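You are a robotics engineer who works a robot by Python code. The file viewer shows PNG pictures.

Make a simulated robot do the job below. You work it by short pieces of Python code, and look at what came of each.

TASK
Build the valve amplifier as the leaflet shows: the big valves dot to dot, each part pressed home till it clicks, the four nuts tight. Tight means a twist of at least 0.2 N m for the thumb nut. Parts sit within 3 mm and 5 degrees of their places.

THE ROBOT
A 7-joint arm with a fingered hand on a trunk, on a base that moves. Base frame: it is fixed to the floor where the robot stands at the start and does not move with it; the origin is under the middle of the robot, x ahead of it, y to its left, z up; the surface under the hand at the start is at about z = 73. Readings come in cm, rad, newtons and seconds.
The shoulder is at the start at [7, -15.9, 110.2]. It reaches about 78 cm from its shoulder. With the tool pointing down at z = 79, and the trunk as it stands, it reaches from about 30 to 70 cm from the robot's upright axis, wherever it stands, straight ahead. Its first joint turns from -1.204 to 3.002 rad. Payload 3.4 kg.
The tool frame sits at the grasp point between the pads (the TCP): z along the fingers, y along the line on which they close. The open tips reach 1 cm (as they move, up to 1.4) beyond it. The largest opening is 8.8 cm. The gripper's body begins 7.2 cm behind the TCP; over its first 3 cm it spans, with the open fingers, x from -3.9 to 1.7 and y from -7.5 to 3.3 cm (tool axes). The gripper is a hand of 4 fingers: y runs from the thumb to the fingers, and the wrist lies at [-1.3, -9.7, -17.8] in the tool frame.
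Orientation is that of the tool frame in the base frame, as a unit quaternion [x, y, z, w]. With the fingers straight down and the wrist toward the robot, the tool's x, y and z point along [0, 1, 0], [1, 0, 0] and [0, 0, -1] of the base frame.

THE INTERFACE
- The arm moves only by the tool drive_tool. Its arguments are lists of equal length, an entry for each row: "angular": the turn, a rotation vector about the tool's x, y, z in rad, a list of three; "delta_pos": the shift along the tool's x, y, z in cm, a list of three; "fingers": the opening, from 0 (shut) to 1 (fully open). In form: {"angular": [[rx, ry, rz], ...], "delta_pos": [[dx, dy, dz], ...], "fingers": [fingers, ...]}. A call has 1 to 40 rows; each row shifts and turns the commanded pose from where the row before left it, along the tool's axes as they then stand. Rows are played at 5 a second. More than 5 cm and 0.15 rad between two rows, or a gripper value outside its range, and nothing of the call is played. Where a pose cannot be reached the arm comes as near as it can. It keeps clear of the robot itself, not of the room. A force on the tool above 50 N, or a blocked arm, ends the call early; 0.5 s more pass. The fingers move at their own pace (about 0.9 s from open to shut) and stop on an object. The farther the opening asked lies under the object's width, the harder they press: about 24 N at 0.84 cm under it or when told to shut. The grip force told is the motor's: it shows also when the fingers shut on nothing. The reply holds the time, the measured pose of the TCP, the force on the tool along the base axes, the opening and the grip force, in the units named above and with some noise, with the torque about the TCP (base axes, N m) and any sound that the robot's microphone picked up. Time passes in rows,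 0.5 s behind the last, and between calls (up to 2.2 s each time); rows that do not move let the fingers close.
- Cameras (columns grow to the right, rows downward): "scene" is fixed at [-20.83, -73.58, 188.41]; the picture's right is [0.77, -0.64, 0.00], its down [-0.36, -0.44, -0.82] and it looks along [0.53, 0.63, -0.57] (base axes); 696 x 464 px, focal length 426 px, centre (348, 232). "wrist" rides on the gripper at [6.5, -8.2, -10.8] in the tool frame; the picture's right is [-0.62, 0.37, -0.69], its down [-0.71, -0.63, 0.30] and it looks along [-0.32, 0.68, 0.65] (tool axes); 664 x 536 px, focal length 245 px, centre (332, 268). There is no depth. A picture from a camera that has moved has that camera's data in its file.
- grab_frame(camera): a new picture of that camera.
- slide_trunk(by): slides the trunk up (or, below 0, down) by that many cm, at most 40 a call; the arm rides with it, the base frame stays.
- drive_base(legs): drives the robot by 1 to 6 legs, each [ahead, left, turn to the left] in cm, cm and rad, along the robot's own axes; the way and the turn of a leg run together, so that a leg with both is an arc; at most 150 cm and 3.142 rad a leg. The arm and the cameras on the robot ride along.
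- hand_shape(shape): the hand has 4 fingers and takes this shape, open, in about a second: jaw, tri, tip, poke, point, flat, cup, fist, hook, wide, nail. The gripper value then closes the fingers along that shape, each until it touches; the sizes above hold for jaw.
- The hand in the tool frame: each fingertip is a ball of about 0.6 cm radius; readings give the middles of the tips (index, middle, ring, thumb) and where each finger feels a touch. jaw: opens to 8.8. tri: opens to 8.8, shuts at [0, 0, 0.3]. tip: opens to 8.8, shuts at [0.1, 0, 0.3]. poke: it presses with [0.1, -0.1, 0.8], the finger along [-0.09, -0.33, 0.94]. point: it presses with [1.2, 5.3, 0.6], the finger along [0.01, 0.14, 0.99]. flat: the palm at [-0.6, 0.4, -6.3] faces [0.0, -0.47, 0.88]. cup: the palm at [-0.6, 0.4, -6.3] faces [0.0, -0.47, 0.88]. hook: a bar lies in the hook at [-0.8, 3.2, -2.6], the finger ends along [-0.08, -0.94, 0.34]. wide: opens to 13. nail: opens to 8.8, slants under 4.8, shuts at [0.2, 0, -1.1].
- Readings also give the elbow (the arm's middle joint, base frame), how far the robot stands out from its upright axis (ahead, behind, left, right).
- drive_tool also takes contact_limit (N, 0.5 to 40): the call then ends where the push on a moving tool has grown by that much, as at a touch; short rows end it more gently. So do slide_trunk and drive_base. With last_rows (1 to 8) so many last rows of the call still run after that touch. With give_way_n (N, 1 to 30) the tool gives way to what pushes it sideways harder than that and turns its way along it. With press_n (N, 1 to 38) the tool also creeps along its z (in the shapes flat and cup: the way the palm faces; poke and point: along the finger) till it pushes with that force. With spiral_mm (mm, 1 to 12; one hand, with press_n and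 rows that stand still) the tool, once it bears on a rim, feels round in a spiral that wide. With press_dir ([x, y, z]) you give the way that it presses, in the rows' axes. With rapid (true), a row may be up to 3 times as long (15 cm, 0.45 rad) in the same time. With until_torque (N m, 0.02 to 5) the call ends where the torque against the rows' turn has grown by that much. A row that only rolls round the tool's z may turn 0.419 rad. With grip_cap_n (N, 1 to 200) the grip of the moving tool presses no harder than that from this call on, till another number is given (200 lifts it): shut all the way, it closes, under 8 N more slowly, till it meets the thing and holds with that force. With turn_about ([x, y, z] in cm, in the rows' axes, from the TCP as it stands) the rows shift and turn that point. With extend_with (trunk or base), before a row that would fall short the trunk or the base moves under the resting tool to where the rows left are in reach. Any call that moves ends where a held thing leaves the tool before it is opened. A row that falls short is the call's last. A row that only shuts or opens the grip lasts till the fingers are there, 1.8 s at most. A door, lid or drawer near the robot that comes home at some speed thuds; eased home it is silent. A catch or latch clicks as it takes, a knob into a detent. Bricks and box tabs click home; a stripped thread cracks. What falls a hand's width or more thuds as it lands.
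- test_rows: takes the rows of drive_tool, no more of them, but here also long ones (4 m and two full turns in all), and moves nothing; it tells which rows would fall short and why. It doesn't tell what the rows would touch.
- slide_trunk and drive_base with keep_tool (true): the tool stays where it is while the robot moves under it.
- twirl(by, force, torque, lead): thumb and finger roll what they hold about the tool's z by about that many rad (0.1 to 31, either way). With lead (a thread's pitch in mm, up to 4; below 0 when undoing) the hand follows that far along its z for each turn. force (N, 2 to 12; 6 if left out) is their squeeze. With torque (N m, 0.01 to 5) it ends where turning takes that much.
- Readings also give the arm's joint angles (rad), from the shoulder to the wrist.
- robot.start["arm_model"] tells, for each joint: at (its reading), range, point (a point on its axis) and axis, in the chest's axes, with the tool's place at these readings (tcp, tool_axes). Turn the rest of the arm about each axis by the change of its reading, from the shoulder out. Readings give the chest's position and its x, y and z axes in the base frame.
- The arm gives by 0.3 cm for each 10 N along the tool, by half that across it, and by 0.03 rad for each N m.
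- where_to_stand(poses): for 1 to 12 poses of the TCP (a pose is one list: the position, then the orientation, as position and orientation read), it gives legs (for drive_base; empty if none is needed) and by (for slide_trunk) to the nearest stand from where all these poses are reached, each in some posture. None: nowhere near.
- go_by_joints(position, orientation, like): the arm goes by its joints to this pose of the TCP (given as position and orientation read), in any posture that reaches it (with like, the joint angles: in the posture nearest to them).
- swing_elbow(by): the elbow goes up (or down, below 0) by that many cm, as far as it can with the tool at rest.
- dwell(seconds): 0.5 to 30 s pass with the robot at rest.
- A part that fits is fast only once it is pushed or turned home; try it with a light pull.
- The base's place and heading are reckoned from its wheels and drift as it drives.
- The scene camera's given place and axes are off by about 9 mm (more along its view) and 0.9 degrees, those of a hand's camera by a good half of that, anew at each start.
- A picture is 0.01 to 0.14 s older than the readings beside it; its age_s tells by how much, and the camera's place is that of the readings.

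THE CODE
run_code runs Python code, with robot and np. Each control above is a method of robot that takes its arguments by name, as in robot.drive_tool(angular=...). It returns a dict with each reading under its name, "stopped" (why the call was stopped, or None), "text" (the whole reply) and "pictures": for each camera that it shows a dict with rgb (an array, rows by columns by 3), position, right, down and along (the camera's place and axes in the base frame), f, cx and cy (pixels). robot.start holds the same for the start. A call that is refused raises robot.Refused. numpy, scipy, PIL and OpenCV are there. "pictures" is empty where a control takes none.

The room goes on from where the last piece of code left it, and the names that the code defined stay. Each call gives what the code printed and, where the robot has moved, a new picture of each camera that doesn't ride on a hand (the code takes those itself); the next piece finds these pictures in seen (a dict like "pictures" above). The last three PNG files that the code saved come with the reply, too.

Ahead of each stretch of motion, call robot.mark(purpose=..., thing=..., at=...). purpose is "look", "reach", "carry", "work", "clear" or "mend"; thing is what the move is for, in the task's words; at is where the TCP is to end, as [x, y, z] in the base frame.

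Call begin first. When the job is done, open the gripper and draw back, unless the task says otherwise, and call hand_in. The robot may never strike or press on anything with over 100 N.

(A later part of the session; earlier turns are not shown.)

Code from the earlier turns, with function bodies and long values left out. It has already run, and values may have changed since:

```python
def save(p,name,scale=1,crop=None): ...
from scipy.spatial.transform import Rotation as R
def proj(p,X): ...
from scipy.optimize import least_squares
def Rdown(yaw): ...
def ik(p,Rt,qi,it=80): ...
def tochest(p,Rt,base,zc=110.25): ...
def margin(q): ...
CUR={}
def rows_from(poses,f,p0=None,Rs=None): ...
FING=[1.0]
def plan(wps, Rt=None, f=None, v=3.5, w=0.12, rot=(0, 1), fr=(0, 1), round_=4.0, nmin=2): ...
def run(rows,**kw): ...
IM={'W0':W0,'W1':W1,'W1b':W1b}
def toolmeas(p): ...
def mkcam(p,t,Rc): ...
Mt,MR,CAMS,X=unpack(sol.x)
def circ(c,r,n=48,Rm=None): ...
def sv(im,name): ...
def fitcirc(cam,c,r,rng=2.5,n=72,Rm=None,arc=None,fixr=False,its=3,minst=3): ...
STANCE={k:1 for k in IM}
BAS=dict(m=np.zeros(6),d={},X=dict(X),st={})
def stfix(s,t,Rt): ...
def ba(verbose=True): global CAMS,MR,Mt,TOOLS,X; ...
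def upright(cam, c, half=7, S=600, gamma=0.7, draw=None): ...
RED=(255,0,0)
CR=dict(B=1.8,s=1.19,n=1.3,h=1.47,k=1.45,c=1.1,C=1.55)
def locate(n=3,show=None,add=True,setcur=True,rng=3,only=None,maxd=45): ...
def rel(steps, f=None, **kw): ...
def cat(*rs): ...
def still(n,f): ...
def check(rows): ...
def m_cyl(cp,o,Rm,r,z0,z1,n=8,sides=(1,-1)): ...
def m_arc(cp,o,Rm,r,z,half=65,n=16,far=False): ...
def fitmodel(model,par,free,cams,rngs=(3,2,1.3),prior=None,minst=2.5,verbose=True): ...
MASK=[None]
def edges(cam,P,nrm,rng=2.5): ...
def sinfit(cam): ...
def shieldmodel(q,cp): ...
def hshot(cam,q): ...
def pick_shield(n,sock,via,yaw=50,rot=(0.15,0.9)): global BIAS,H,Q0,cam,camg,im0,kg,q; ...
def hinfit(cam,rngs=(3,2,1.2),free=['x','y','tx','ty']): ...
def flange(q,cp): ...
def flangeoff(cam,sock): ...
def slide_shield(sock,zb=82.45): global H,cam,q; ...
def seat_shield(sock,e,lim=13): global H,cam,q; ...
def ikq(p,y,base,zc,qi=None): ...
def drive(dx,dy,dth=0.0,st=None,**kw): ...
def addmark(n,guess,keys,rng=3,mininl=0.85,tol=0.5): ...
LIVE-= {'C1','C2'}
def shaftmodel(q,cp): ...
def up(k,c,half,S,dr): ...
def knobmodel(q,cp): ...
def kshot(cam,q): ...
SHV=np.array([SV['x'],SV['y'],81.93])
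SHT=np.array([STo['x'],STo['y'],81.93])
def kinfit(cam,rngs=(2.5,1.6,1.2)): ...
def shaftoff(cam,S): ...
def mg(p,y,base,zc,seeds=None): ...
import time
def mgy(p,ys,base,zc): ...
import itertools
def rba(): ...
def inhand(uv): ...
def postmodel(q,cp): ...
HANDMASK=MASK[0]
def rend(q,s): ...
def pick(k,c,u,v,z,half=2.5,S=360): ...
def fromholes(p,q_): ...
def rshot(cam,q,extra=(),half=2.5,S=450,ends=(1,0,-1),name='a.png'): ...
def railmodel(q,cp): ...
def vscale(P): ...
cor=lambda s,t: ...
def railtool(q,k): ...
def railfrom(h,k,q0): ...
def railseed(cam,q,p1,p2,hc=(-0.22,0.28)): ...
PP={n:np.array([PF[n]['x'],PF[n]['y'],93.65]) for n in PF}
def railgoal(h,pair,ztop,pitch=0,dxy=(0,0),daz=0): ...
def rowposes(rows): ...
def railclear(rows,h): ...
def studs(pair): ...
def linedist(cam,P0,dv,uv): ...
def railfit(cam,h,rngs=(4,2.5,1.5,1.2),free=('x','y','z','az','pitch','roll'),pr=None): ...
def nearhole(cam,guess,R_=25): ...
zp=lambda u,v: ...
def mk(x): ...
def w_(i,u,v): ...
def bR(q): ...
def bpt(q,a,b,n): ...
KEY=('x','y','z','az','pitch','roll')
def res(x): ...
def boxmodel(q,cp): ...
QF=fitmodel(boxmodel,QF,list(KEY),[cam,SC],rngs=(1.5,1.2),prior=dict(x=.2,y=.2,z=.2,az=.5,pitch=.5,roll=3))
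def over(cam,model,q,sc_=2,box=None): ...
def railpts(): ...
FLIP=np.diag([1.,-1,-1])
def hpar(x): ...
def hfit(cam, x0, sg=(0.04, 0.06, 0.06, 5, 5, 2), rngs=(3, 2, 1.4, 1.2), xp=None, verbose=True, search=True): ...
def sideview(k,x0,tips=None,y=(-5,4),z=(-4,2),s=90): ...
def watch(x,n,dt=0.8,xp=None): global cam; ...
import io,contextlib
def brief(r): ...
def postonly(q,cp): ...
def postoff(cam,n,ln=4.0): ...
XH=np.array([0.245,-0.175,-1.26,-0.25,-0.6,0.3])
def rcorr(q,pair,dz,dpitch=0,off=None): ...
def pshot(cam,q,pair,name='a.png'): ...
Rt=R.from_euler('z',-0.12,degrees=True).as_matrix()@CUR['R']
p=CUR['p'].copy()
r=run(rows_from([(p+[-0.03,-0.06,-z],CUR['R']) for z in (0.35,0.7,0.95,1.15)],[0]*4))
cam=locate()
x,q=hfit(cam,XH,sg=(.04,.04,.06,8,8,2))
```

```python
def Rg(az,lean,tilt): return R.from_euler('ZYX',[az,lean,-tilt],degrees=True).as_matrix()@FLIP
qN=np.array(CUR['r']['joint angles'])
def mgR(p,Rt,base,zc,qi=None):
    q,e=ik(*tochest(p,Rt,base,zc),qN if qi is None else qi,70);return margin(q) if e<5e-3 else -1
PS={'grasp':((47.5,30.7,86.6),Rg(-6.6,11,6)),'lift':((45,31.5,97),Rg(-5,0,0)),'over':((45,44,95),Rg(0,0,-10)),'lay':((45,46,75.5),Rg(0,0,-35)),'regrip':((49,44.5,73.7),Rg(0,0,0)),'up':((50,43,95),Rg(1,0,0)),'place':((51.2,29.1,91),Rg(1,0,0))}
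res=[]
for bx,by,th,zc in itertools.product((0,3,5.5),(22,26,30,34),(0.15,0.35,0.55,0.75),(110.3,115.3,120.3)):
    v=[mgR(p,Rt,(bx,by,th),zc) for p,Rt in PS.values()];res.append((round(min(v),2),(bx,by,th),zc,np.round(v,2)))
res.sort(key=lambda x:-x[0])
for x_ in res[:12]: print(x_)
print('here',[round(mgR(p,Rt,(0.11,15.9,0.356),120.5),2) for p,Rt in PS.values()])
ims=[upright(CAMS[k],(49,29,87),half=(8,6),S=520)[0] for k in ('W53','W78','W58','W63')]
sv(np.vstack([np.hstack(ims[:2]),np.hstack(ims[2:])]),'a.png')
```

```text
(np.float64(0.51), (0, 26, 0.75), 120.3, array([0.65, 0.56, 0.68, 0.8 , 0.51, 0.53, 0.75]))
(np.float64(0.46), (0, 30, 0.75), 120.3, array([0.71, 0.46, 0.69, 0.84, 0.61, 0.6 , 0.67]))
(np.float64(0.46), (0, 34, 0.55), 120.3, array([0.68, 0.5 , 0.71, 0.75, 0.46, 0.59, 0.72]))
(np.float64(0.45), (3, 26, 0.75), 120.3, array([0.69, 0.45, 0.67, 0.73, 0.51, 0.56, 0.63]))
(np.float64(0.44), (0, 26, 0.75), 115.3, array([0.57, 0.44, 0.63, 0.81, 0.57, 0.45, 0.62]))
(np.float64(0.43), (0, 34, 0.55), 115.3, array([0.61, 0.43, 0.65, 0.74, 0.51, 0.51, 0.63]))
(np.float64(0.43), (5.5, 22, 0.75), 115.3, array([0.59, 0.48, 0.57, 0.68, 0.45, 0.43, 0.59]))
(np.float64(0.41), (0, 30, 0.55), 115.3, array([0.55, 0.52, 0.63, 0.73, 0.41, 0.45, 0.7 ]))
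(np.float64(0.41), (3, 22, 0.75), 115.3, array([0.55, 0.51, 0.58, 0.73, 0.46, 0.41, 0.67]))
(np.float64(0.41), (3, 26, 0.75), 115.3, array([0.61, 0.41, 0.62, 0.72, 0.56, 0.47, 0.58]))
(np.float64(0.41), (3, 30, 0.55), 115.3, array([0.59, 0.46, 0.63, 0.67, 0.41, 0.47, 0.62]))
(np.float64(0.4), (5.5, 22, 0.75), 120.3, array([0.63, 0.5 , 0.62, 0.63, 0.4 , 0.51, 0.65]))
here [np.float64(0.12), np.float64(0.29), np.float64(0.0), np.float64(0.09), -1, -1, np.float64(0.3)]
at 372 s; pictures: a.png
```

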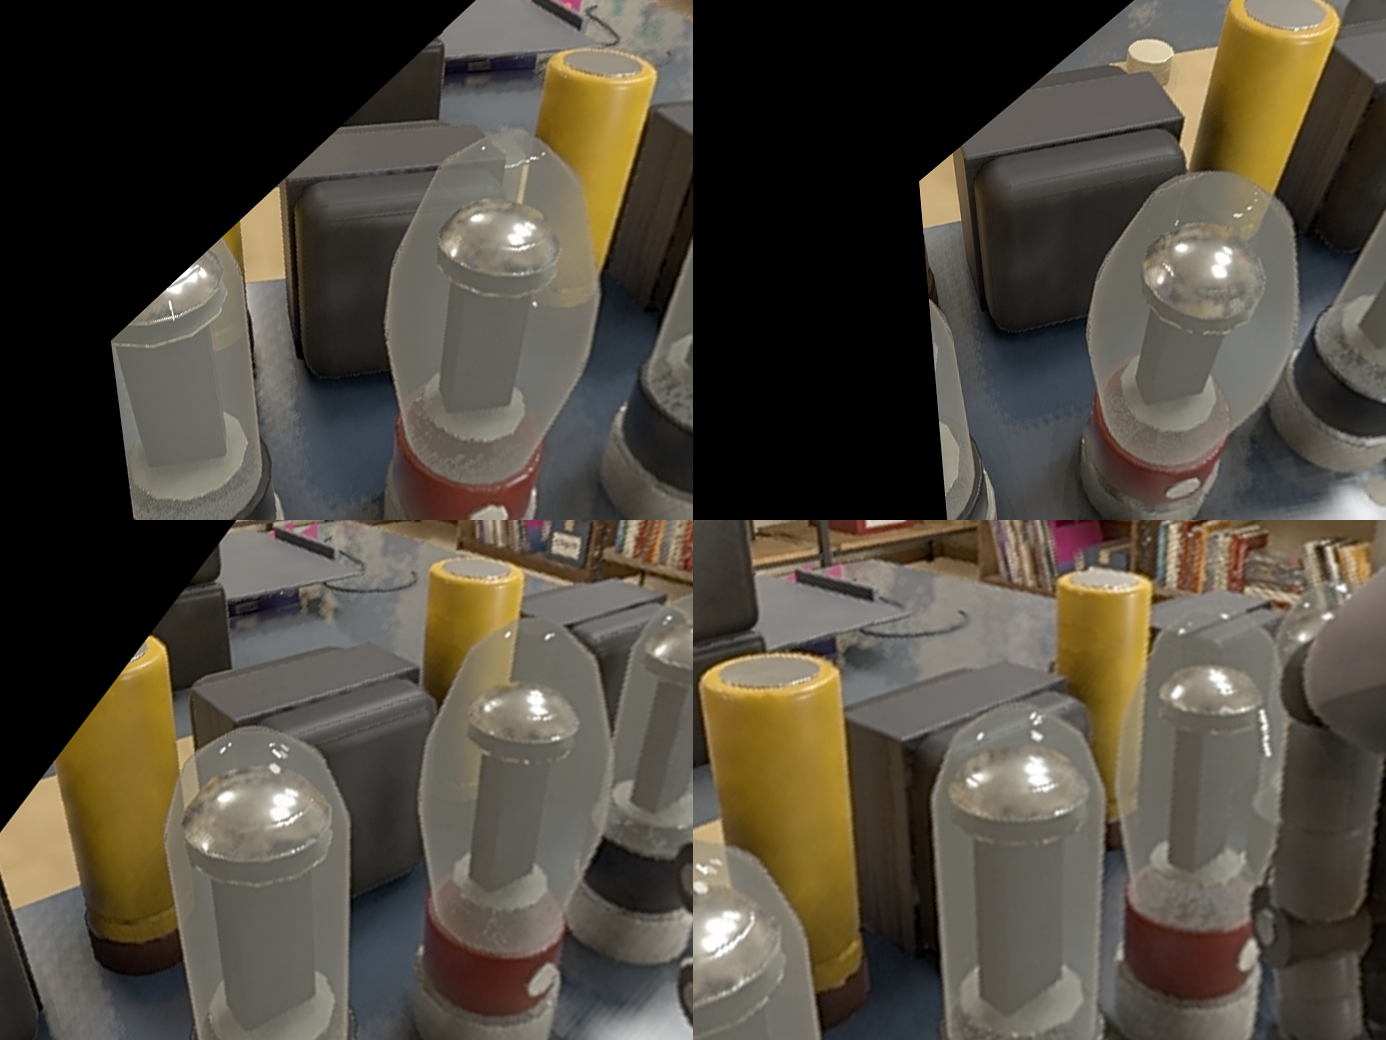

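```python
CHr=np.radians(1.22);EX=np.array([np.cos(CHr),np.sin(CHr),0]);EY=np.array([-np.sin(CHr),np.cos(CHr),0]);C0=np.array([51.27,25.98,0])
VC=[C0+EX*6.1*(i-2) for i in range(5)]
PROF_S=np.array([(81,1.6),(83.8,1.55),(84,1.48),(88.7,1.48),(89.4,1.2),(89.9,0.6),(90.05,0.0)])
PROF_R=np.array([(81,1.6),(84.0,1.55),(86.9,2.3),(89.6,1.65),(90.5,1.15),(91.0,0.55),(91.1,0.0)])
def lathe(c,prof,cam):
    out=[]
    for z,r in prof: out.append(circ(np.r_[c[:2],z],max(r,0.01),36))
    return np.vstack(out)
def boxedges(c,hx,hy,z0,z1):
    P=[]
    for t in np.linspace(-1,1,25):
        for a in (-1,1):
            P+= [c+EX*hx*t+EY*hy*a+[0,0,z1],c+EX*hx*a+EY*hy*t+[0,0,z1]]
            for b in (-1,1): P.append(c+EX*hx*a+EY*hy*b+[0,0,(z0+z1)/2+t*(z1-z0)/2])
    return np.array(P)
TC=[C0+EY*7.8+EX*12.2*(i-1) for i in range(3)]
ims=[]
for k,c,h in (('W53',(49,29,87),(8,6)),('W63',(49,29,87),(8,6)),('W101',(48,30,87),(8,6)),('W58',(49,29,87),(8,6))):
    cm=CAMS[k];dr=[(lathe(VC[2],PROF_R,cm),RED),(lathe(VC[1],PROF_S[3:],cm),RED),(boxedges(TC[1],3.2,1.25,80.5,87.0),(0,255,0)),(boxedges(TC[1],2.9,2.5,80.8,86.7),(0,200,255)),(circ(np.r_[X['c1'][:2],89.3],1.5,36),(255,0,255))]
    ims.append(upright(cm,c,half=h,S=560,draw=dr)[0])
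sv(np.vstack([np.hstack(ims[:2]),np.hstack(ims[2:])]),'a.png');print(X['c1'],X['c2'],TC)
```

```text
[45.1844257  33.63033046 89.52692545] [57.2786568  33.93826185 89.54236962] [array([38.90669261, 33.51847666,  0.        ]), array([51.10392702, 33.77823184,  0.        ]), array([63.30116143, 34.03798701,  0.        ])]
at 372 s; pictures: a.png
```

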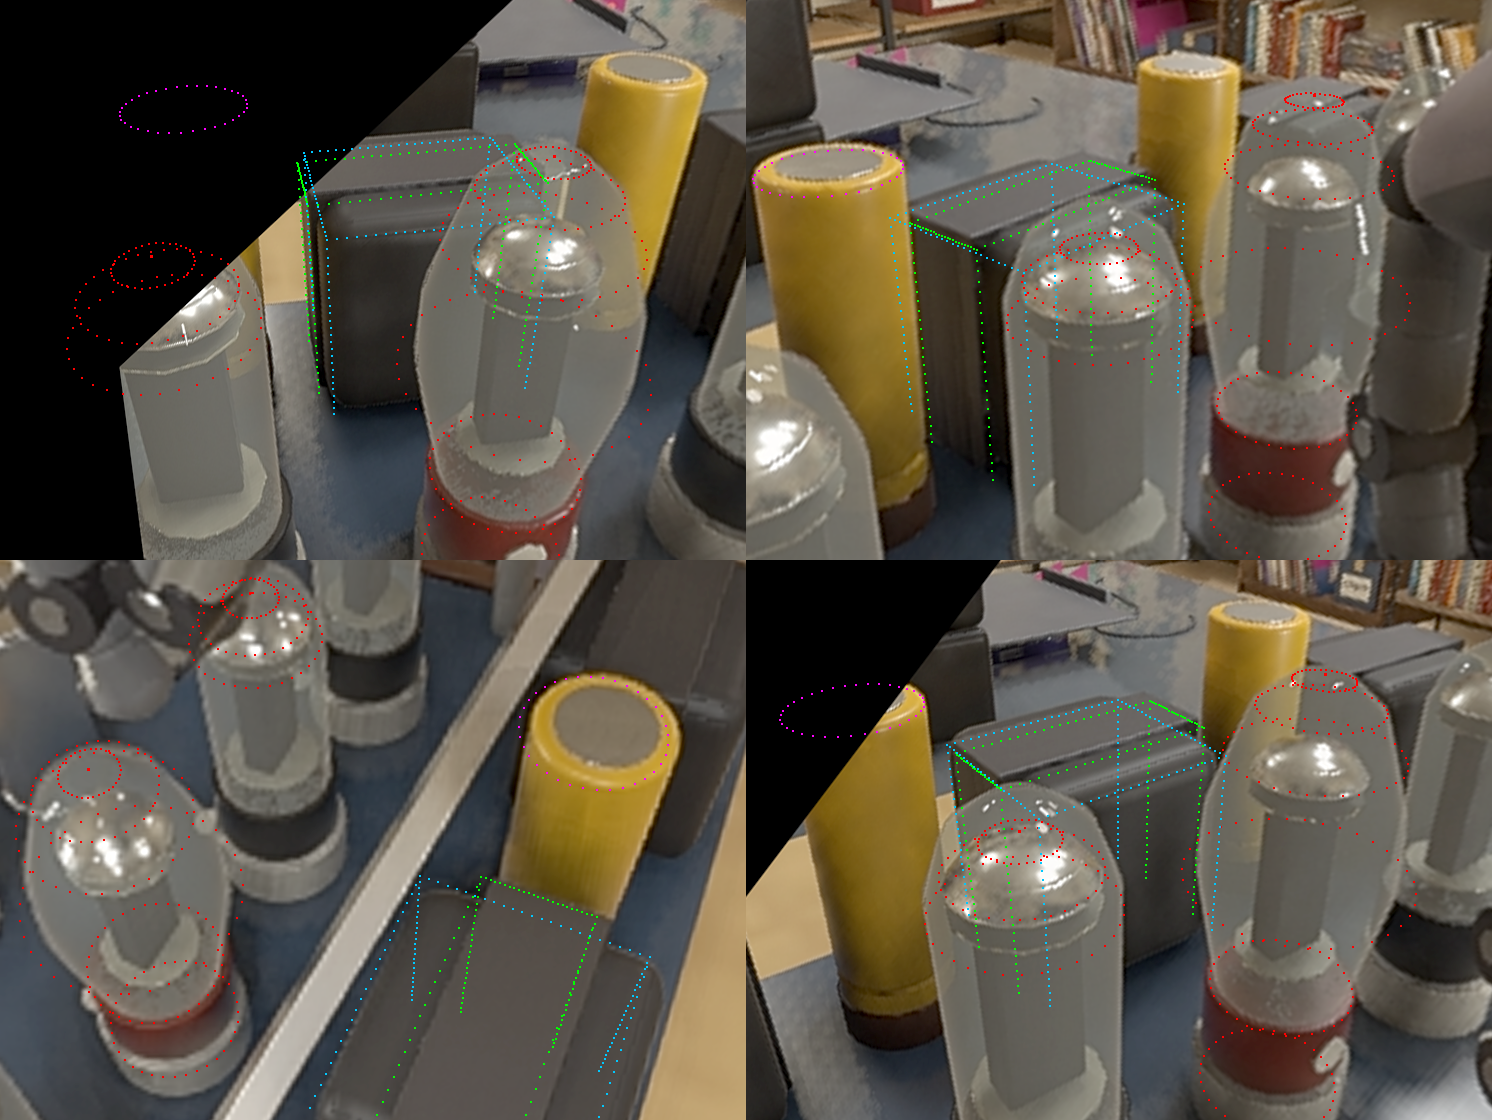

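```python
a=[sideview(k,x0,y=(-6,6),z=(-8,2),s=55) for k in ('W111','W105') for x0 in (0.7,1.35)]
sv(np.vstack([np.hstack(a[:2]),np.hstack(a[2:])]),'a.png')
```

```text
at 372 s; pictures: a.png
```

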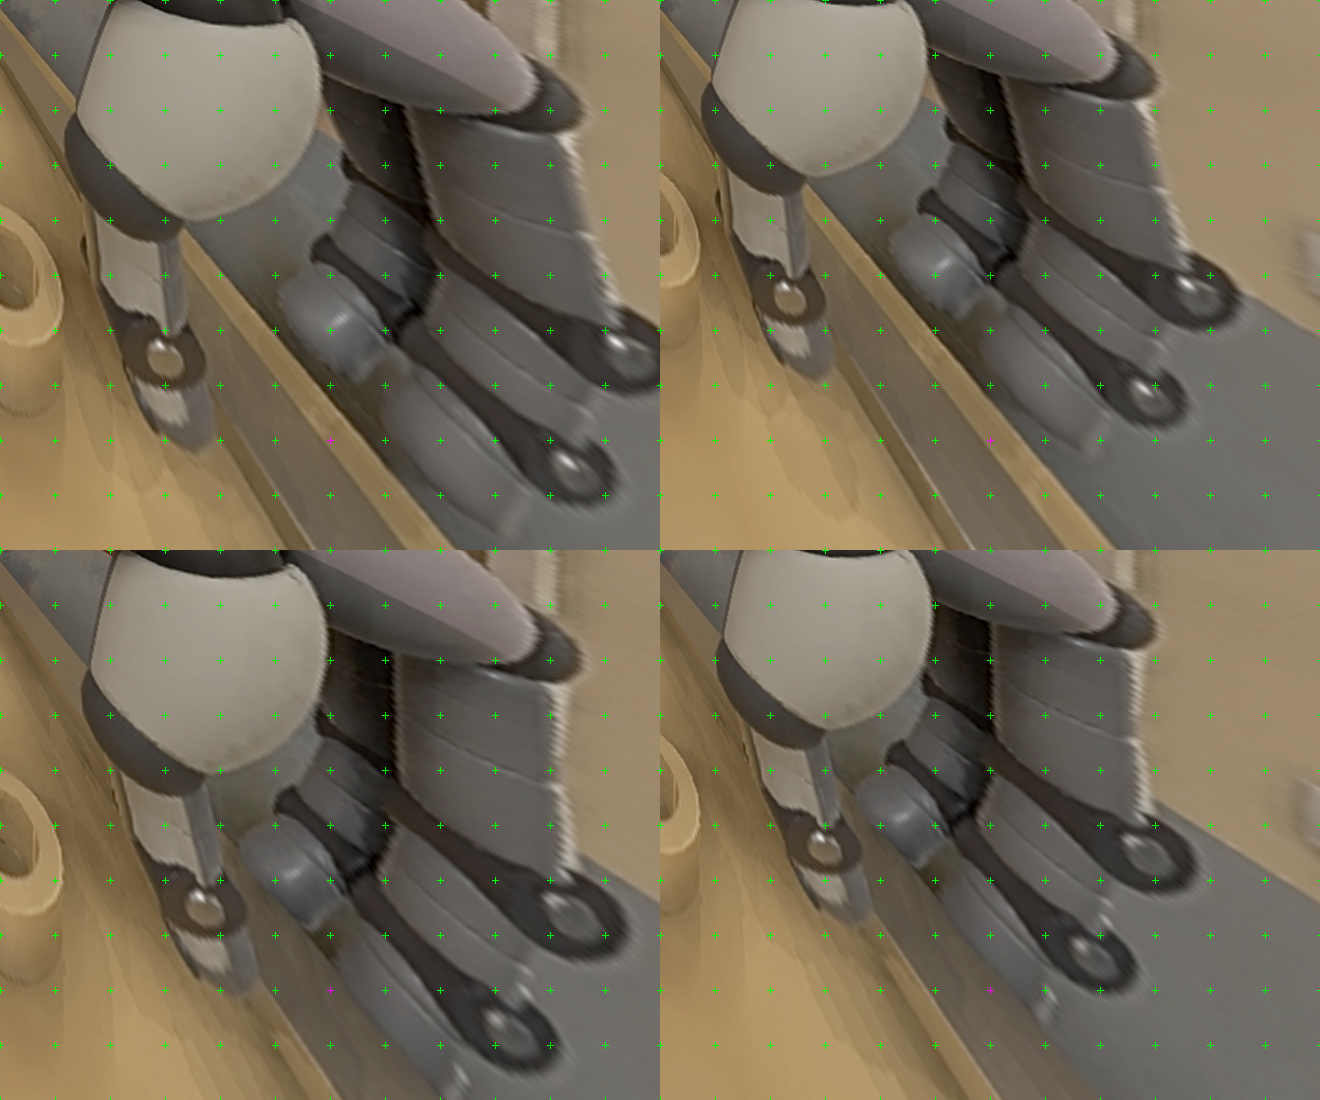

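```python
PROF_S=np.array([(81,1.6),(83.8,1.55),(84,1.48),(89.2,1.48),(89.95,1.15),(90.45,0.55),(90.6,0.0)])
PROF_R=np.array([(81,1.6),(84.0,1.55),(87.2,2.12),(89.6,1.55),(90.5,1.15),(91.0,0.55),(91.1,0.0)])
PROF_C=np.array([(80.5,1.52),(89.2,1.52),(89.53,1.2),(89.54,0)])
def sd_lathe(P,c,prof):
    r=np.linalg.norm(P[:,:2]-c[:2],axis=1);z=P[:,2];Q=np.c_[z,r];d=np.full(len(P),99.)
    for a,b in zip(prof[:-1],prof[1:]):
        t=np.clip((Q-a)@(b-a)/((b-a)@(b-a)),0,1);d=np.minimum(d,np.linalg.norm(Q-a-t[:,None]*(b-a),axis=1))
    ins=(z<prof[-1,0])&(r<np.interp(z,prof[:,0],prof[:,1]));return np.where(ins,-d,d)
def sd_box(P,c,h,rr=0,Rm=None):
    L=(P-c)@(np.c_[EX,EY,[0,0,1]] if Rm is None else Rm);qq=np.abs(L)-(np.array(h)-rr);return np.linalg.norm(np.maximum(qq,0),axis=1)+np.minimum(qq.max(1),0)-rr
C1=X['c1']+[0,0.15,0]
def obst(P):
    D={}
    for i in range(5): D['v%d'%(i+1)]=sd_lathe(P,VC[i],PROF_R if i==2 else PROF_S)
    D['c1']=np.minimum(sd_lathe(P,C1,PROF_C),sd_lathe(P,X['c1'],PROF_C));D['c2']=sd_lathe(P,X['c2'],PROF_C)
    for i in range(3):
        D['T%d'%(i+1)]=sd_box(P,TC[i]+[0,0,83.75],(3.25,1.28,3.3));D['B%d'%(i+1)]=sd_box(P,TC[i]+[0,0,83.7],(2.95,2.5,2.95),0.5)
    for n in PP: D[n]=sd_lathe(P,PP[n],np.array([(80.5,.6),(91.7,.6),(91.71,.3),(93.65,.3),(93.66,0)]))
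    D['railF']=sd_box(P,np.r_[(PP['NF']+PP['FF'])[:2]/2,92.06],(18.4,.8,.4));D['top']=P[:,2]-80.5+np.where((P[:,1]>38.3)|(P[:,0]<30.5),6.2,0)
    return D
def handpts(u):
    S=[]
    def link(a,b,ra,rb,n=4):
        for t in np.linspace(0,1,n): S.append(np.r_[np.array(a)*(1-t)+np.array(b)*t,ra*(1-t)+rb*t])
    link((0,-u,0.2),(0,-u-0.87,-1.47),0.62,0.78);link((0,-u-0.87,-1.47),(0,-2.75-0.39*u,-4.7),0.78,1.0,6);link((0.2,-2.75-0.39*u,-4.7),(0.2,-2.6,-7.5),1.2,1.8)
    for x in (0.73,-0.75):
        D_=(x,u+0.95,-0.65-0.2*(u-1));P_=(x,2.9+0.87*(u-0.95),-2.5-0.2*(u-1))
        link((x,u,0.3),D_,0.6,0.7,3);link(D_,P_,0.7,0.76);link(P_,(x,2.1,-6.5),0.76,0.9,6)
    link((-2.3,2.1,-6.5),(-2.3,1.8,-2.8),0.85,0.8,5);link((-2.3,1.8,-2.8),(-2.1,-0.3,-3.3),0.8,0.7)
    return np.array(S)
def clear(p,Rt,u,lifts=(0,),dirn=None):
    S=handpts(u);best=(99,None)
    for l in lifts:
        P=p+S[:,:3]@Rt.T+l*(-Rt[:,2] if dirn is None else dirn)
        for n,d in obst(P).items():
            d=d-S[:,3];i=np.argmin(d)
            if d[i]<best[0]: best=(round(float(d[i]),2),n,np.round(S[i,:3],1).tolist(),l)
    return best
def gpose(a,b,lean,tilt,daz=0,dn=0):
    Rt=Rg(QF['az']+daz,lean,tilt);return bpt(QF,a,b,dn)-Rt@np.array([0,-0.1,0.25]),Rt
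for a in (-3,-3.5,-4,-4.5,-5,-6,-7,-8,-9):
    L=[]
    for lean in (-5,0,5,10,15,20,26):
        for tilt in (-6,0,5,10,15,20,24):
            p,Rt=gpose(a,0.2,lean,tilt);c=clear(p,Rt,1.25,(0,1,2,3.5,5));L.append((c[0],lean,tilt,c[1:]))
    L.sort(key=lambda t:-t[0]);print(a,L[:2])
```

```text
-3 [(-0.66, -5, -6, ('B2', [0.0, -1.2, 0.2], 0)), (-0.66, 0, -6, ('B2', [0.0, -1.2, 0.2], 0))]
-3.5 [(-0.39, -5, -6, ('B2', [0.0, -1.2, 0.2], 0)), (-0.4, 0, -6, ('B2', [0.0, -1.2, 0.2], 0))]
-4 [(-0.09, 10, -6, ('T2', [0.0, -1.5, -0.4], 0)), (-0.1, 15, -6, ('T2', [0.0, -1.5, -0.4], 0))]
-4.5 [(-0.02, 10, 0, ('T2', [0.0, -1.5, -0.4], 0)), (-0.04, 0, 5, ('c1', [0.0, -2.3, -2.1], 0))]
-5 [(0.19, 26, 0, ('v2', [-0.8, 2.8, -1.9], 0)), (0.16, 26, 5, ('c1', [0.0, -1.5, -0.4], 0))]
-6 [(-0.54, 26, -6, ('v2', [-0.8, 3.2, -2.6], 0)), (-0.57, 20, -6, ('c1', [0.0, -2.1, -1.5], 0))]
-7 [(-1.11, -5, -6, ('c1', [0.0, -1.8, -0.9], 0)), (-1.12, 15, -6, ('c1', [0.0, -1.8, -0.9], 0))]
-8 [(-0.59, -5, -6, ('c1', [0.0, -1.8, -0.9], 0)), (-0.68, 0, -6, ('c1', [0.0, -1.8, -0.9], 0))]
-9 [(0.22, -5, -6, ('c1', [0.0, -1.8, -0.9], 0)), (0.12, 0, -6, ('c1', [0.0, -1.8, -0.9], 0))]
at 372 s; pictures: none, as the robot has not moved
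```

```python
from scipy.optimize import minimize
def handpts(u):
    S=[]
    def link(a,b,ra,rb,n=4):
        for t in np.linspace(0,1,n): S.append(np.r_[np.array(a)*(1-t)+np.array(b)*t,ra*(1-t)+rb*t])
    link((0,-u,0.2),(0,-u-0.87,-1.47),0.6,0.73);link((0,-u-0.87,-1.47),(0,-2.75-0.39*u,-4.7),0.73,0.95,6);link((0.2,-2.75-0.39*u,-4.7),(0.2,-2.6,-7.5),1.2,1.8)
    for x in (0.73,-0.75):
        D_=(x,u+0.95,-0.65-0.2*(u-1));P_=(x,2.9+0.87*(u-0.95),-2.5-0.2*(u-1))
        link((x,u,0.3),D_,0.6,0.66,3);link(D_,P_,0.66,0.72);link(P_,(x,2.1,-6.5),0.72,0.9,6)
    link((-2.3,2.1,-6.5),(-2.3,1.8,-2.8),0.85,0.8,5);link((-2.3,1.8,-2.8),(-2.1,-0.3,-3.3),0.8,0.7)
    return np.array(S)
RC=np.array([QF['x'],QF['y'],QF['z']]);RR=bR(QF)
def evalg(v,u,detail=False):
    a,b,lean,tilt,daz,dn,ax,ay=v
    Rt=Rg(QF['az']+daz,lean,tilt);p=bpt(QF,a,b,dn)-Rt@np.array([0,0,0.25]);S=handpts(u);d_=np.array([ax,ay,1.]);d_/=np.linalg.norm(d_)
    P=np.vstack([p+S[:,:3]@Rt.T+l*d_ for l in (0,0.5,1,1.7,2.5,3.5,5)]);rad=np.tile(S[:,3],7)
    D={n:(d-rad).min() for n,d in obst(P).items()};rl=(sd_box(P,RC,(18.4,.8,.4),0,RR)-rad).min()
    tips=(p+np.array([[0,-0.8,0.2],[0.73,0.8,0.3],[-0.75,0.8,0.3]])@Rt.T-RC)@RR
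    if detail: return p,Rt,d_,{n:round(float(x_),2) for n,x_ in D.items() if x_<1},round(rl,2),np.round(tips,2)
    m=-np.log(sum(np.exp(-25*min(x_,2)) for x_ in D.values()))/25
    return -min(m,0.45)+3*max(0,0.08-rl)+3*np.maximum(0,np.abs(tips[:,1])-0.38).sum()+0.03*abs(a)+0.0002*daz**2+0.0001*(lean-13)**2
best=[]
for u in (1.2,1.35):
    for v0 in ([-4.7,0.2,15,5,0,0,0.2,0.1],[-4.5,0.2,10,15,0,0,0.2,0.3],[-5,0.2,25,0,-5,0,0.3,0.1]):
        s=minimize(evalg,v0,args=(u,),method='Nelder-Mead',options=dict(maxfev=900,initial_simplex=np.vstack([v0,np.array(v0)+np.diag([.4,.1,6,6,6,.15,.15,.15])])))
        best.append((s.fun,u,s.x));print(u,round(s.fun,2),np.round(s.x,2),evalg(s.x,u,True)[3:])
```

```text
1.2 -0.03 [-4.89  0.04 17.54  3.17 -0.87 -0.    0.39  0.29] ({'v2': 0.26, 'c1': 0.21, 'T2': 0.21, 'B2': 0.77}, np.float64(0.08), array([[-4.87,  0.37, -0.73],
       [-4.17, -0.35,  0.71],
       [-5.65, -0.24,  0.74]]))
1.2 -0.01 [-4.93  0.08 17.88  6.49 -2.24  0.04  0.43  0.54] ({'v2': 0.41, 'c1': 0.19, 'T2': 0.18, 'B2': 0.78}, np.float64(0.08), array([[-4.9 ,  0.38, -0.7 ],
       [-4.23, -0.28,  0.79],
       [-5.7 , -0.15,  0.79]]))
1.2 -0.04 [-4.86  0.04 18.91  2.63  0.61  0.02  0.37  0.36] ({'v2': 0.29, 'c1': 0.23, 'T2': 0.22, 'B2': 0.78}, np.float64(0.08), array([[-4.87,  0.38, -0.71],
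       [-4.13, -0.36,  0.71],
       [-5.6 , -0.23,  0.78]]))
1.35 -0.02 [-4.74  0.02 19.72 -0.06  5.64  0.11  0.11  0.22] ({'v2': 0.26, 'v3': 0.67, 'c1': 0.21, 'T2': 0.21, 'B2': 0.78}, np.float64(0.08), array([[-4.81,  0.38, -0.61],
       [-3.95, -0.38,  0.72],
       [-5.41, -0.28,  0.92]]))
1.35 -0.01 [-4.79  0.08 17.52  5.46  1.45  0.19  0.18  0.37] ({'v2': 0.27, 'c1': 0.2, 'T2': 0.18, 'B2': 0.75}, np.float64(0.08), array([[-4.81,  0.38, -0.56],
       [-4.04, -0.26,  0.89],
       [-5.52, -0.17,  0.97]]))
1.35 -0.03 [-4.85  0.07 20.62  5.    1.08  0.18  0.17  0.32] ({'v2': 0.28, 'v3': 0.97, 'c1': 0.21, 'T2': 0.2, 'B2': 0.79}, np.float64(0.08), array([[-4.87,  0.38, -0.56],
       [-4.11, -0.31,  0.87],
       [-5.58, -0.15,  0.97]]))
at 372 s; pictures: none, as the robot has not moved
```

```python
VG=np.array([-4.85,0.06,19.5,3.5,1.0,0.1,0.2,0.3]);pG,RGr,dG,*rest=evalg(VG,1.3,True);print(pG,rest)
PS={'grasp':(pG,RGr),'lift':((43.5,31.5,98),Rg(-5,3,3)),'over':((43.5,46,95),Rg(0,0,-10)),'lay':((44,47,75.6),Rg(0,3,-35)),'regrip':((48.7,46,73.7),Rg(0,0,0)),'up':((50,44,95),Rg(1,0,0)),'place':((51.2,29.1,91),Rg(1,0,0))}
def bestyaw(p,ys,b,zc):
    v=[mgR(p,Rdown(y),b,zc,np.array([2.2,0.5,0.5,1.6,1.6,0.8,-1.2])) for y in ys];i=int(np.argmax(v));return round(v[i],2),ys[i]
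res=[];t0=time.time()
for bx,by,th,zc in itertools.product((0,3,6),(16,20,24,28),(0.55,0.7,0.85),(113.3,120.3)):
    b=(bx,by,th);v=[mgR(p,Rt,b,zc) for p,Rt in PS.values()]
    if min(v)<0.25: continue
    n=[bestyaw(np.r_[X[k][:2],75.1],(-30,0,25),b,zc) for k in ('n1','n2','n3','n4')]+[bestyaw(PP[k],(-120,-90,-60),b,zc) for k in ('NF','NB')]
    res.append((round(min(v),2),b,zc,n))
res.sort(key=lambda x:-min(x[0],min(a for a,_ in x[3])))
for x_ in res[:25]: print(x_[0],x_[1],x_[2],[(float(a),b) for a,b in x_[3]])
print(time.time()-t0)
```

```text
[46.8600349  30.58194721 87.00199499] [{'v2': 0.26, 'c1': 0.21, 'T2': 0.2, 'B2': 0.78}, np.float64(0.09), array([[-4.86,  0.38, -0.63],
       [-4.11, -0.33,  0.79],
       [-5.58, -0.19,  0.88]])]
0.33 (0, 20, 0.85) 113.3 [(0.87, -30), (0.94, -30), (0.26, -30), (0.95, 25), (0.16, -120), (0.33, -120)]
0.29 (3, 20, 0.7) 113.3 [(0.96, -30), (0.79, 0), (0.83, -30), (0.81, 25), (0.16, -120), (0.35, -120)]
0.27 (3, 16, 0.85) 113.3 [(0.86, -30), (0.51, -30), (0.15, 0), (0.91, 25), (0.18, -120), (0.35, -120)]
0.3 (6, 16, 0.85) 113.3 [(0.78, -30), (0.32, -30), (0.21, -30), (0.92, 25), (0.11, -120), (0.31, -120)]
0.31 (6, 20, 0.7) 113.3 [(0.84, -30), (0.5, -30), (0.44, -30), (0.82, 25), (0.08, -120), (0.28, -120)]
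0.35 (3, 20, 0.85) 113.3 [(0.74, -30), (0.58, -30), (0.16, -30), (1.0, 25), (0.07, -120), (0.25, -120)]
0.37 (3, 24, 0.7) 113.3 [(0.9, -30), (0.94, -30), (0.51, -30), (0.91, 25), (0.06, -120), (0.22, -120)]
0.42 (6, 20, 0.85) 120.3 [(1.0, -30), (0.41, -30), (0.06, -30), (0.96, 25), (0.05, -120), (0.23, -120)]
0.35 (0, 24, 0.7) 113.3 [(1.0, -30), (0.79, -30), (-1.0, -30), (0.91, 25), (0.15, -120), (0.31, -120)]
0.35 (0, 24, 0.85) 113.3 [(0.76, -30), (0.77, -30), (-1.0, -30), (1.04, 25), (0.03, -120), (0.21, -120)]
0.52 (0, 24, 0.85) 120.3 [(1.15, -30), (-1.0, -30), (-1.0, -30), (0.78, 25), (0.13, -120), (0.27, -120)]
0.34 (0, 28, 0.55) 113.3 [(1.1, -30), (0.4, -30), (-1.0, -30), (0.75, 25), (0.16, -120), (0.3, -120)]
0.39 (0, 28, 0.7) 113.3 [(0.96, 25), (0.32, -30), (-1.0, -30), (0.91, 25), (0.08, -120), (0.2, -120)]
0.45 (0, 28, 0.7) 120.3 [(1.08, -30), (-1.0, -30), (-1.0, -30), (0.75, 25), (0.13, -120), (0.25, -120)]
0.43 (0, 28, 0.85) 120.3 [(1.11, -30), (-1.0, -30), (-1.0, -30), (0.9, 0), (0.07, -120), (0.17, -120)]
0.31 (3, 20, 0.85) 120.3 [(1.14, -30), (0.3, -30), (-1.0, -30), (0.88, 25), (0.13, -120), (0.3, -120)]
0.33 (3, 24, 0.7) 120.3 [(1.2, -30), (0.72, -30), (-1.0, -30), (0.8, 25), (0.12, -120), (0.27, -120)]
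0.32 (3, 24, 0.85) 113.3 [(0.6, -30), (0.77, -30), (0.24, -30), (1.14, 25), (-1.0, -120), (0.13, -120)]
0.45 (3, 24, 0.85) 120.3 [(1.16, -30), (0.18, -30), (-1.0, -30), (1.01, 25), (0.04, -120), (0.18, -120)]
0.35 (3, 28, 0.55) 113.3 [(1.01, -30), (0.83, -30), (-1.0, -30), (0.8, 25), (0.06, -120), (0.21, -120)]
0.26 (3, 28, 0.55) 120.3 [(1.2, -30), (0.42, -30), (-1.0, -30), (0.66, 25), (0.12, -120), (0.26, -120)]
0.35 (3, 28, 0.7) 113.3 [(0.81, -30), (0.86, -30), (-1.0, -30), (1.04, 25), (-1.0, -120), (0.11, -120)]
0.43 (3, 28, 0.7) 120.3 [(1.23, 0), (0.42, -30), (-1.0, -30), (0.96, 25), (0.04, -120), (0.17, -120)]
0.34 (3, 28, 0.85) 120.3 [(1.2, -30), (-1.0, -30), (-1.0, -30), (1.11, 25), (-1.0, -120), (0.08, -120)]
0.38 (6, 20, 0.85) 113.3 [(0.65, -30), (0.27, 0), (0.18, 0), (1.04, 25), (-1.0, -120), (0.18, -120)]
18.260174036026
at 372 s; pictures: none, as the robot has not moved
```

```python
robot.mark(purpose='clear',thing='rail',at=[49,32,98])
up=np.array([49.0,32.5,98.0])
FING[0]=0.3
rows=cat(still(1,0.3),plan([CUR['p']+[0,0,5.5],up],Rg(-4,6,2),0.4,v=2.5,rot=(0.3,1),round_=3));check(rows)
r=run(rows)
cam=locate(add=False);save(cam,'a.png',1.5)
robot.mark(purpose='mend',thing='rail',at=pG.tolist())
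r=drive(1.0-0.11,21-15.9,0.82-0.356,st=4,keep_tool=True)
print(r['joint angles'])
cam=locate(rng=5,add=False,show='c.png');save(cam,'b.png',1.5)
```

```text
stopped: None 375.3 [48.91, 32.63, 98.06] F [-0.8, -0.6, 0.6] T [0.01, 0.02, -0.01] w 3.36 g 0.1 []
W130 tool [48.91 32.51 98.09] corr [ 0.004 -0.05   0.039 -0.     0.    -0.   ] marks [('c2', [0.1, -0.4]), ('d1', [0.2, 0.2])]
stopped: None 379.8 [48.88, 32.77, 98.05] F [0.7, -1.1, -0.4] T [-0.02, -0.01, -0.01] w 3.36 g 0.1 []
[-0.44, 21.22, 0.83] [-0.08, 21.21, 120.31]
[2.244, 0.52, 0.307, 1.607, 2.236, 1.517, -0.283]
W131 tool [48.99 32.71 98.1 ] corr [ 0.089 -0.021  0.035  0.    -0.    -0.001] marks [('c2', [-0.1, -0.4]), ('d1', [0.1, 0.5])]
at 380 s; pictures: scene, a.png, c.png, b.png
```

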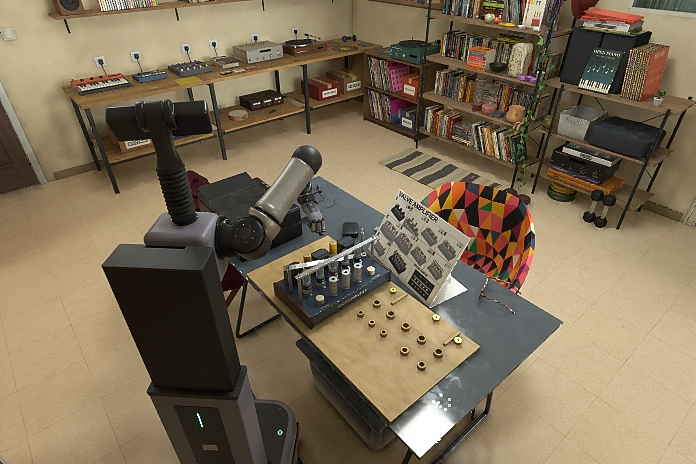

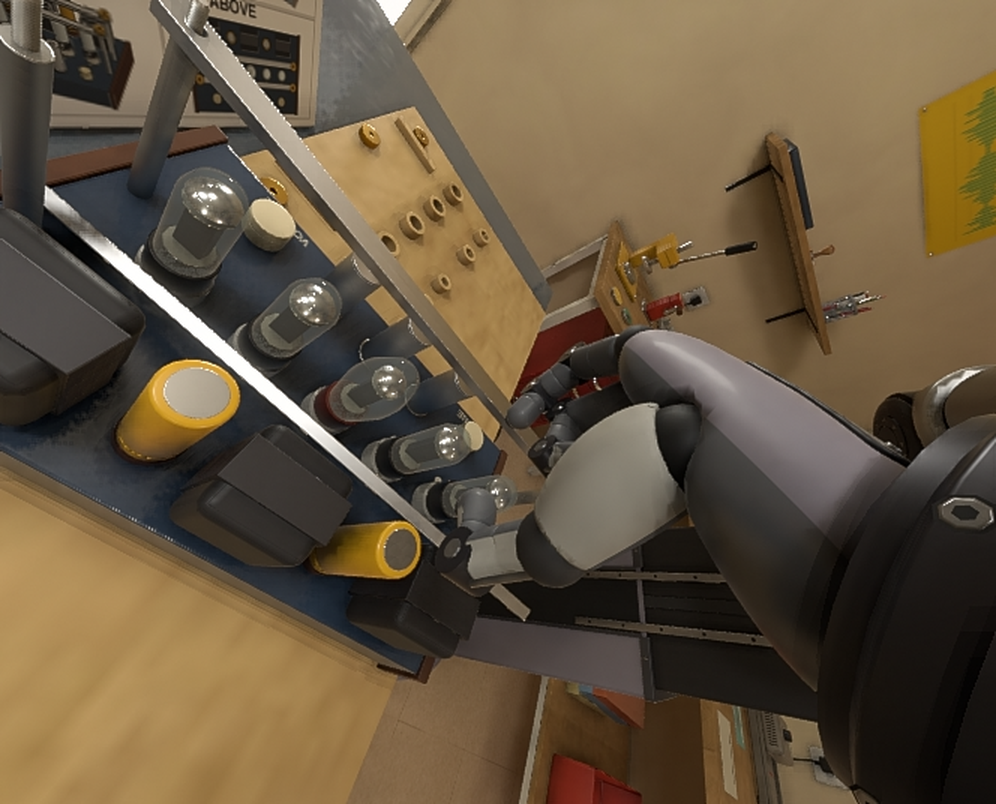

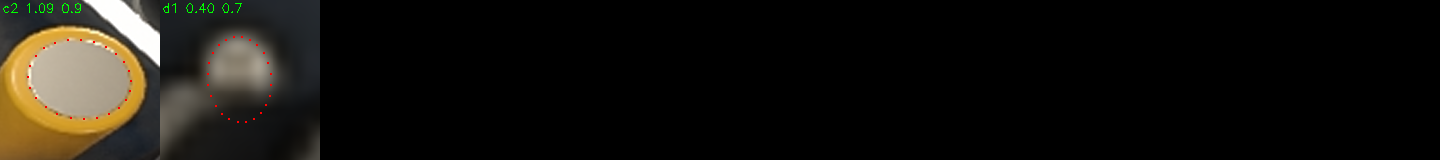

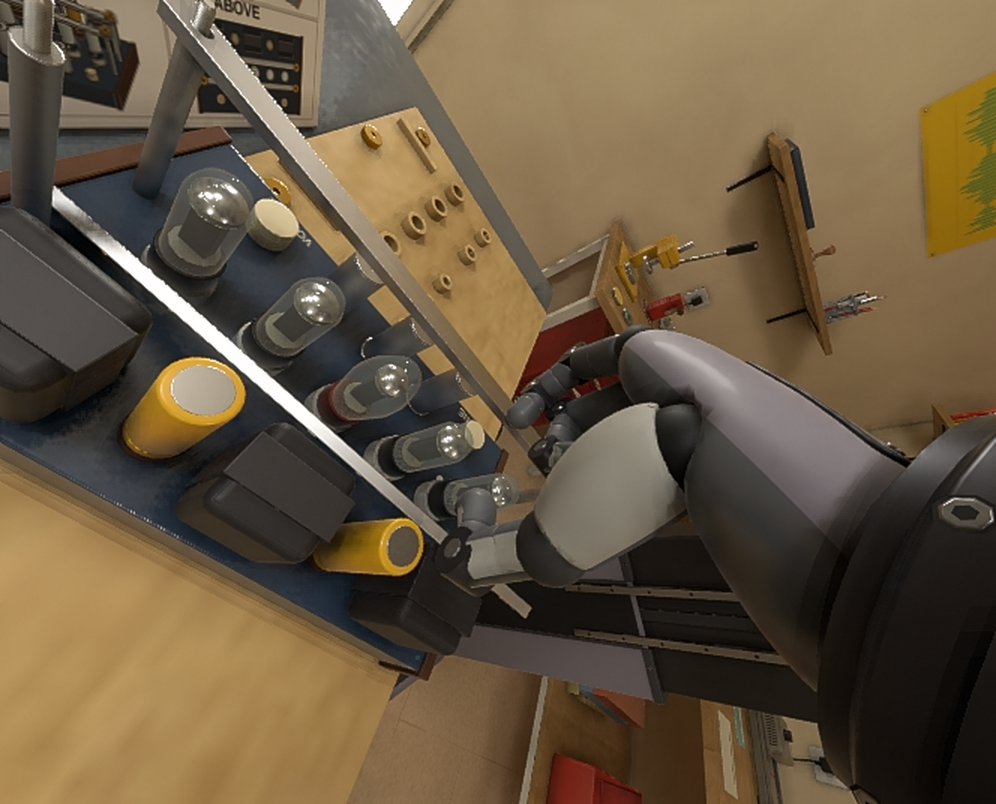

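```python
def tmodel(q,cp):
    c=np.array([q['x'],q['y'],q['z']]);out=[]
    for s in (1,-1):
        t=np.linspace(-0.9,0.9,14)[:,None];out.append((c+EX*q['hx']*t+EY*q['hy']*s,np.tile(EX,(14,1))))
        t=np.linspace(-0.85,0.85,8)[:,None];out.append((c+EY*q['hy']*t+EX*q['hx']*s,np.tile(EY,(8,1))))
    return out
TM=fitmodel(tmodel,dict(x=TC[1][0],y=TC[1][1],z=87.05,hx=3.2,hy=1.27),['x','y','z','hx','hy'],[CAMS[k] for k in ('W98','W99','W89','W63','W58','W130')],rngs=(3,2,1.3))
def worldedges(cp,use=('posts','T2','c2','knob','nuts')):
    out=[]
    if 'posts' in use:
        for n in PP:
            if np.linalg.norm(PP[n]-cp)<34: out+=m_cyl(cp,np.r_[PP[n][:2],0],np.eye(3),0.6,84,90.8,n=12)
    if 'T2' in use: out+=tmodel(TM,cp)
    if 'c2' in use: out+=m_arc(cp,X['c2'],np.eye(3),CR['c'],0,half=175,n=30)
    if 'knob' in use:
        for S_ in (SHV,SHT): out+=m_arc(cp,S_+[0,0,0.8],np.eye(3),1.45,0,half=80,n=12,far=True)
    if 'nuts' in use:
        for n in ('n1','n2','n3','n4'):
            if n in LIVE: out+=m_arc(cp,X[n],np.eye(3),CR['n'],0,half=175,n=12)
    return np.vstack([a for a,b in out]),np.vstack([b for a,b in out])
def refine(cam,sg=(.07,.07,.07,.002,.002,.002),rngs=(3,2,1.3),use=('posts','T2','c2','knob','nuts'),setst=False):
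    k=cam['key'];p=IM[k];t0,R0_=toolmeas(p);t0,R0_=stfix(BAS['st'].get(STANCE[k],np.zeros(3)),t0,R0_);d=np.zeros(6)
    def mkc(d):
        tt=t0+d[:3];RR=R.from_rotvec(d[3:]).as_matrix()@R0_;return mkcam(p,tt+RR@Mt,RR@MR),tt,RR
    MASK[0]=HANDMASK
    try:
        for rng in rngs:
            c=mkc(d)[0];P,T=worldedges(c['position'],use);fr=(P-c['position'])@c['along']>2;P,T=P[fr],T[fr]
            uv=proj(c,P);tt=proj(c,P+T*0.01)-uv;N=np.c_[tt[:,1],-tt[:,0]];N/=np.linalg.norm(N,axis=1)[:,None]
            off,st=edges(c,uv,N,rng);ok=(st>2.5)&(uv[:,0]>2)&(uv[:,0]<662)&(uv[:,1]>2)&(uv[:,1]<534);Q=uv+off[:,None]*N
            def res(d):
                e=((proj(mkc(d)[0],P)-Q)*N).sum(1)[ok]/0.35;return np.r_[0.7*np.sign(e)*np.sqrt(np.log1p(e*e)),d/sg]
            s=least_squares(res,d,x_scale=[.05]*3+[.002]*3);d=s.x
    finally: MASK[0]=None
    c,tt,RR=mkc(d);c['key']=k;CAMS[k]=c;TOOLS[k]=(tt,RR);CUR['p'],CUR['R']=tt.copy(),RR.copy()
    print(k,'refined',np.round(tt,2),'corr',np.round(d,3),'inl',int(np.sum(np.abs(s.fun[:-6])<0.7)),'of',int(ok.sum()))
    if setst:
        tm,Rm=toolmeas(p);a=R.from_matrix(RR@Rm.T).as_rotvec()[2];z=stfix(np.array([0,0,a]),tm,Rm)[0];BAS['st'][STANCE[k]]=np.r_[(tt-z)[:2],a];print('stance',BAS['st'][STANCE[k]])
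    return c
def look(n=3,**kw):
    with contextlib.redirect_stdout(io.StringIO()): c=locate(n=n,add=False,only=['c2'])
    return refine(c,**kw)
cam=refine(cam,sg=(.4,.4,.07,.002,.002,.01),rngs=(5,3,2,1.3),setst=True)
for k in ('W99','W130','W131'):
    for n in ('c1','c2'):
        f=fitcirc(CAMS[k],X[n],CR['c'],rng=4,fixr=True);print(k,n,np.round(f['c']-X[n],2),round(f['inl'],2))
QF2=fitmodel(boxmodel,QF,list(KEY),[cam,CAMS['W101']],rngs=(1.5,1.2),prior=dict(x=.05,y=.1,z=.1,az=.5,pitch=.5,roll=3))
sv(over(cam,lambda q,cp:boxmodel(q,cp)+[worldedges(cp)],QF2,3,(0,0,440,440)),'a.png')
```

```text
{'x': '51.100±0.004', 'y': '34.063±0.003', 'z': '87.237±0.004', 'hx': '3.183±0.004', 'hy': '1.281±0.003'} inl 0.85
W131 refined [48.99 32.69 98.04] corr [ 0.091 -0.038 -0.019  0.     0.    -0.004] inl 116 of 167
stance [ 0.06171977 -0.06564287 -0.00194194]
W99 c1 [-0.31 -0.08  0.  ] 0.32
W99 c2 [0.   0.01 0.  ] 0.9
W130 c1 [-0.29 -0.04  0.  ] 0.33
W130 c2 [-0.03  0.02  0.  ] 0.85
W131 c1 [-0.33  0.01  0.  ] 0.33
W131 c2 [-0.02 -0.    0.  ] 0.85
{'x': '51.354±0.048', 'y': '30.139±0.006', 'z': '85.713±0.016', 'az': '-6.393±0.045', 'pitch': '12.337±0.122', 'roll': '65.359±0.169'} inl 0.74
at 380 s; pictures: a.png
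```

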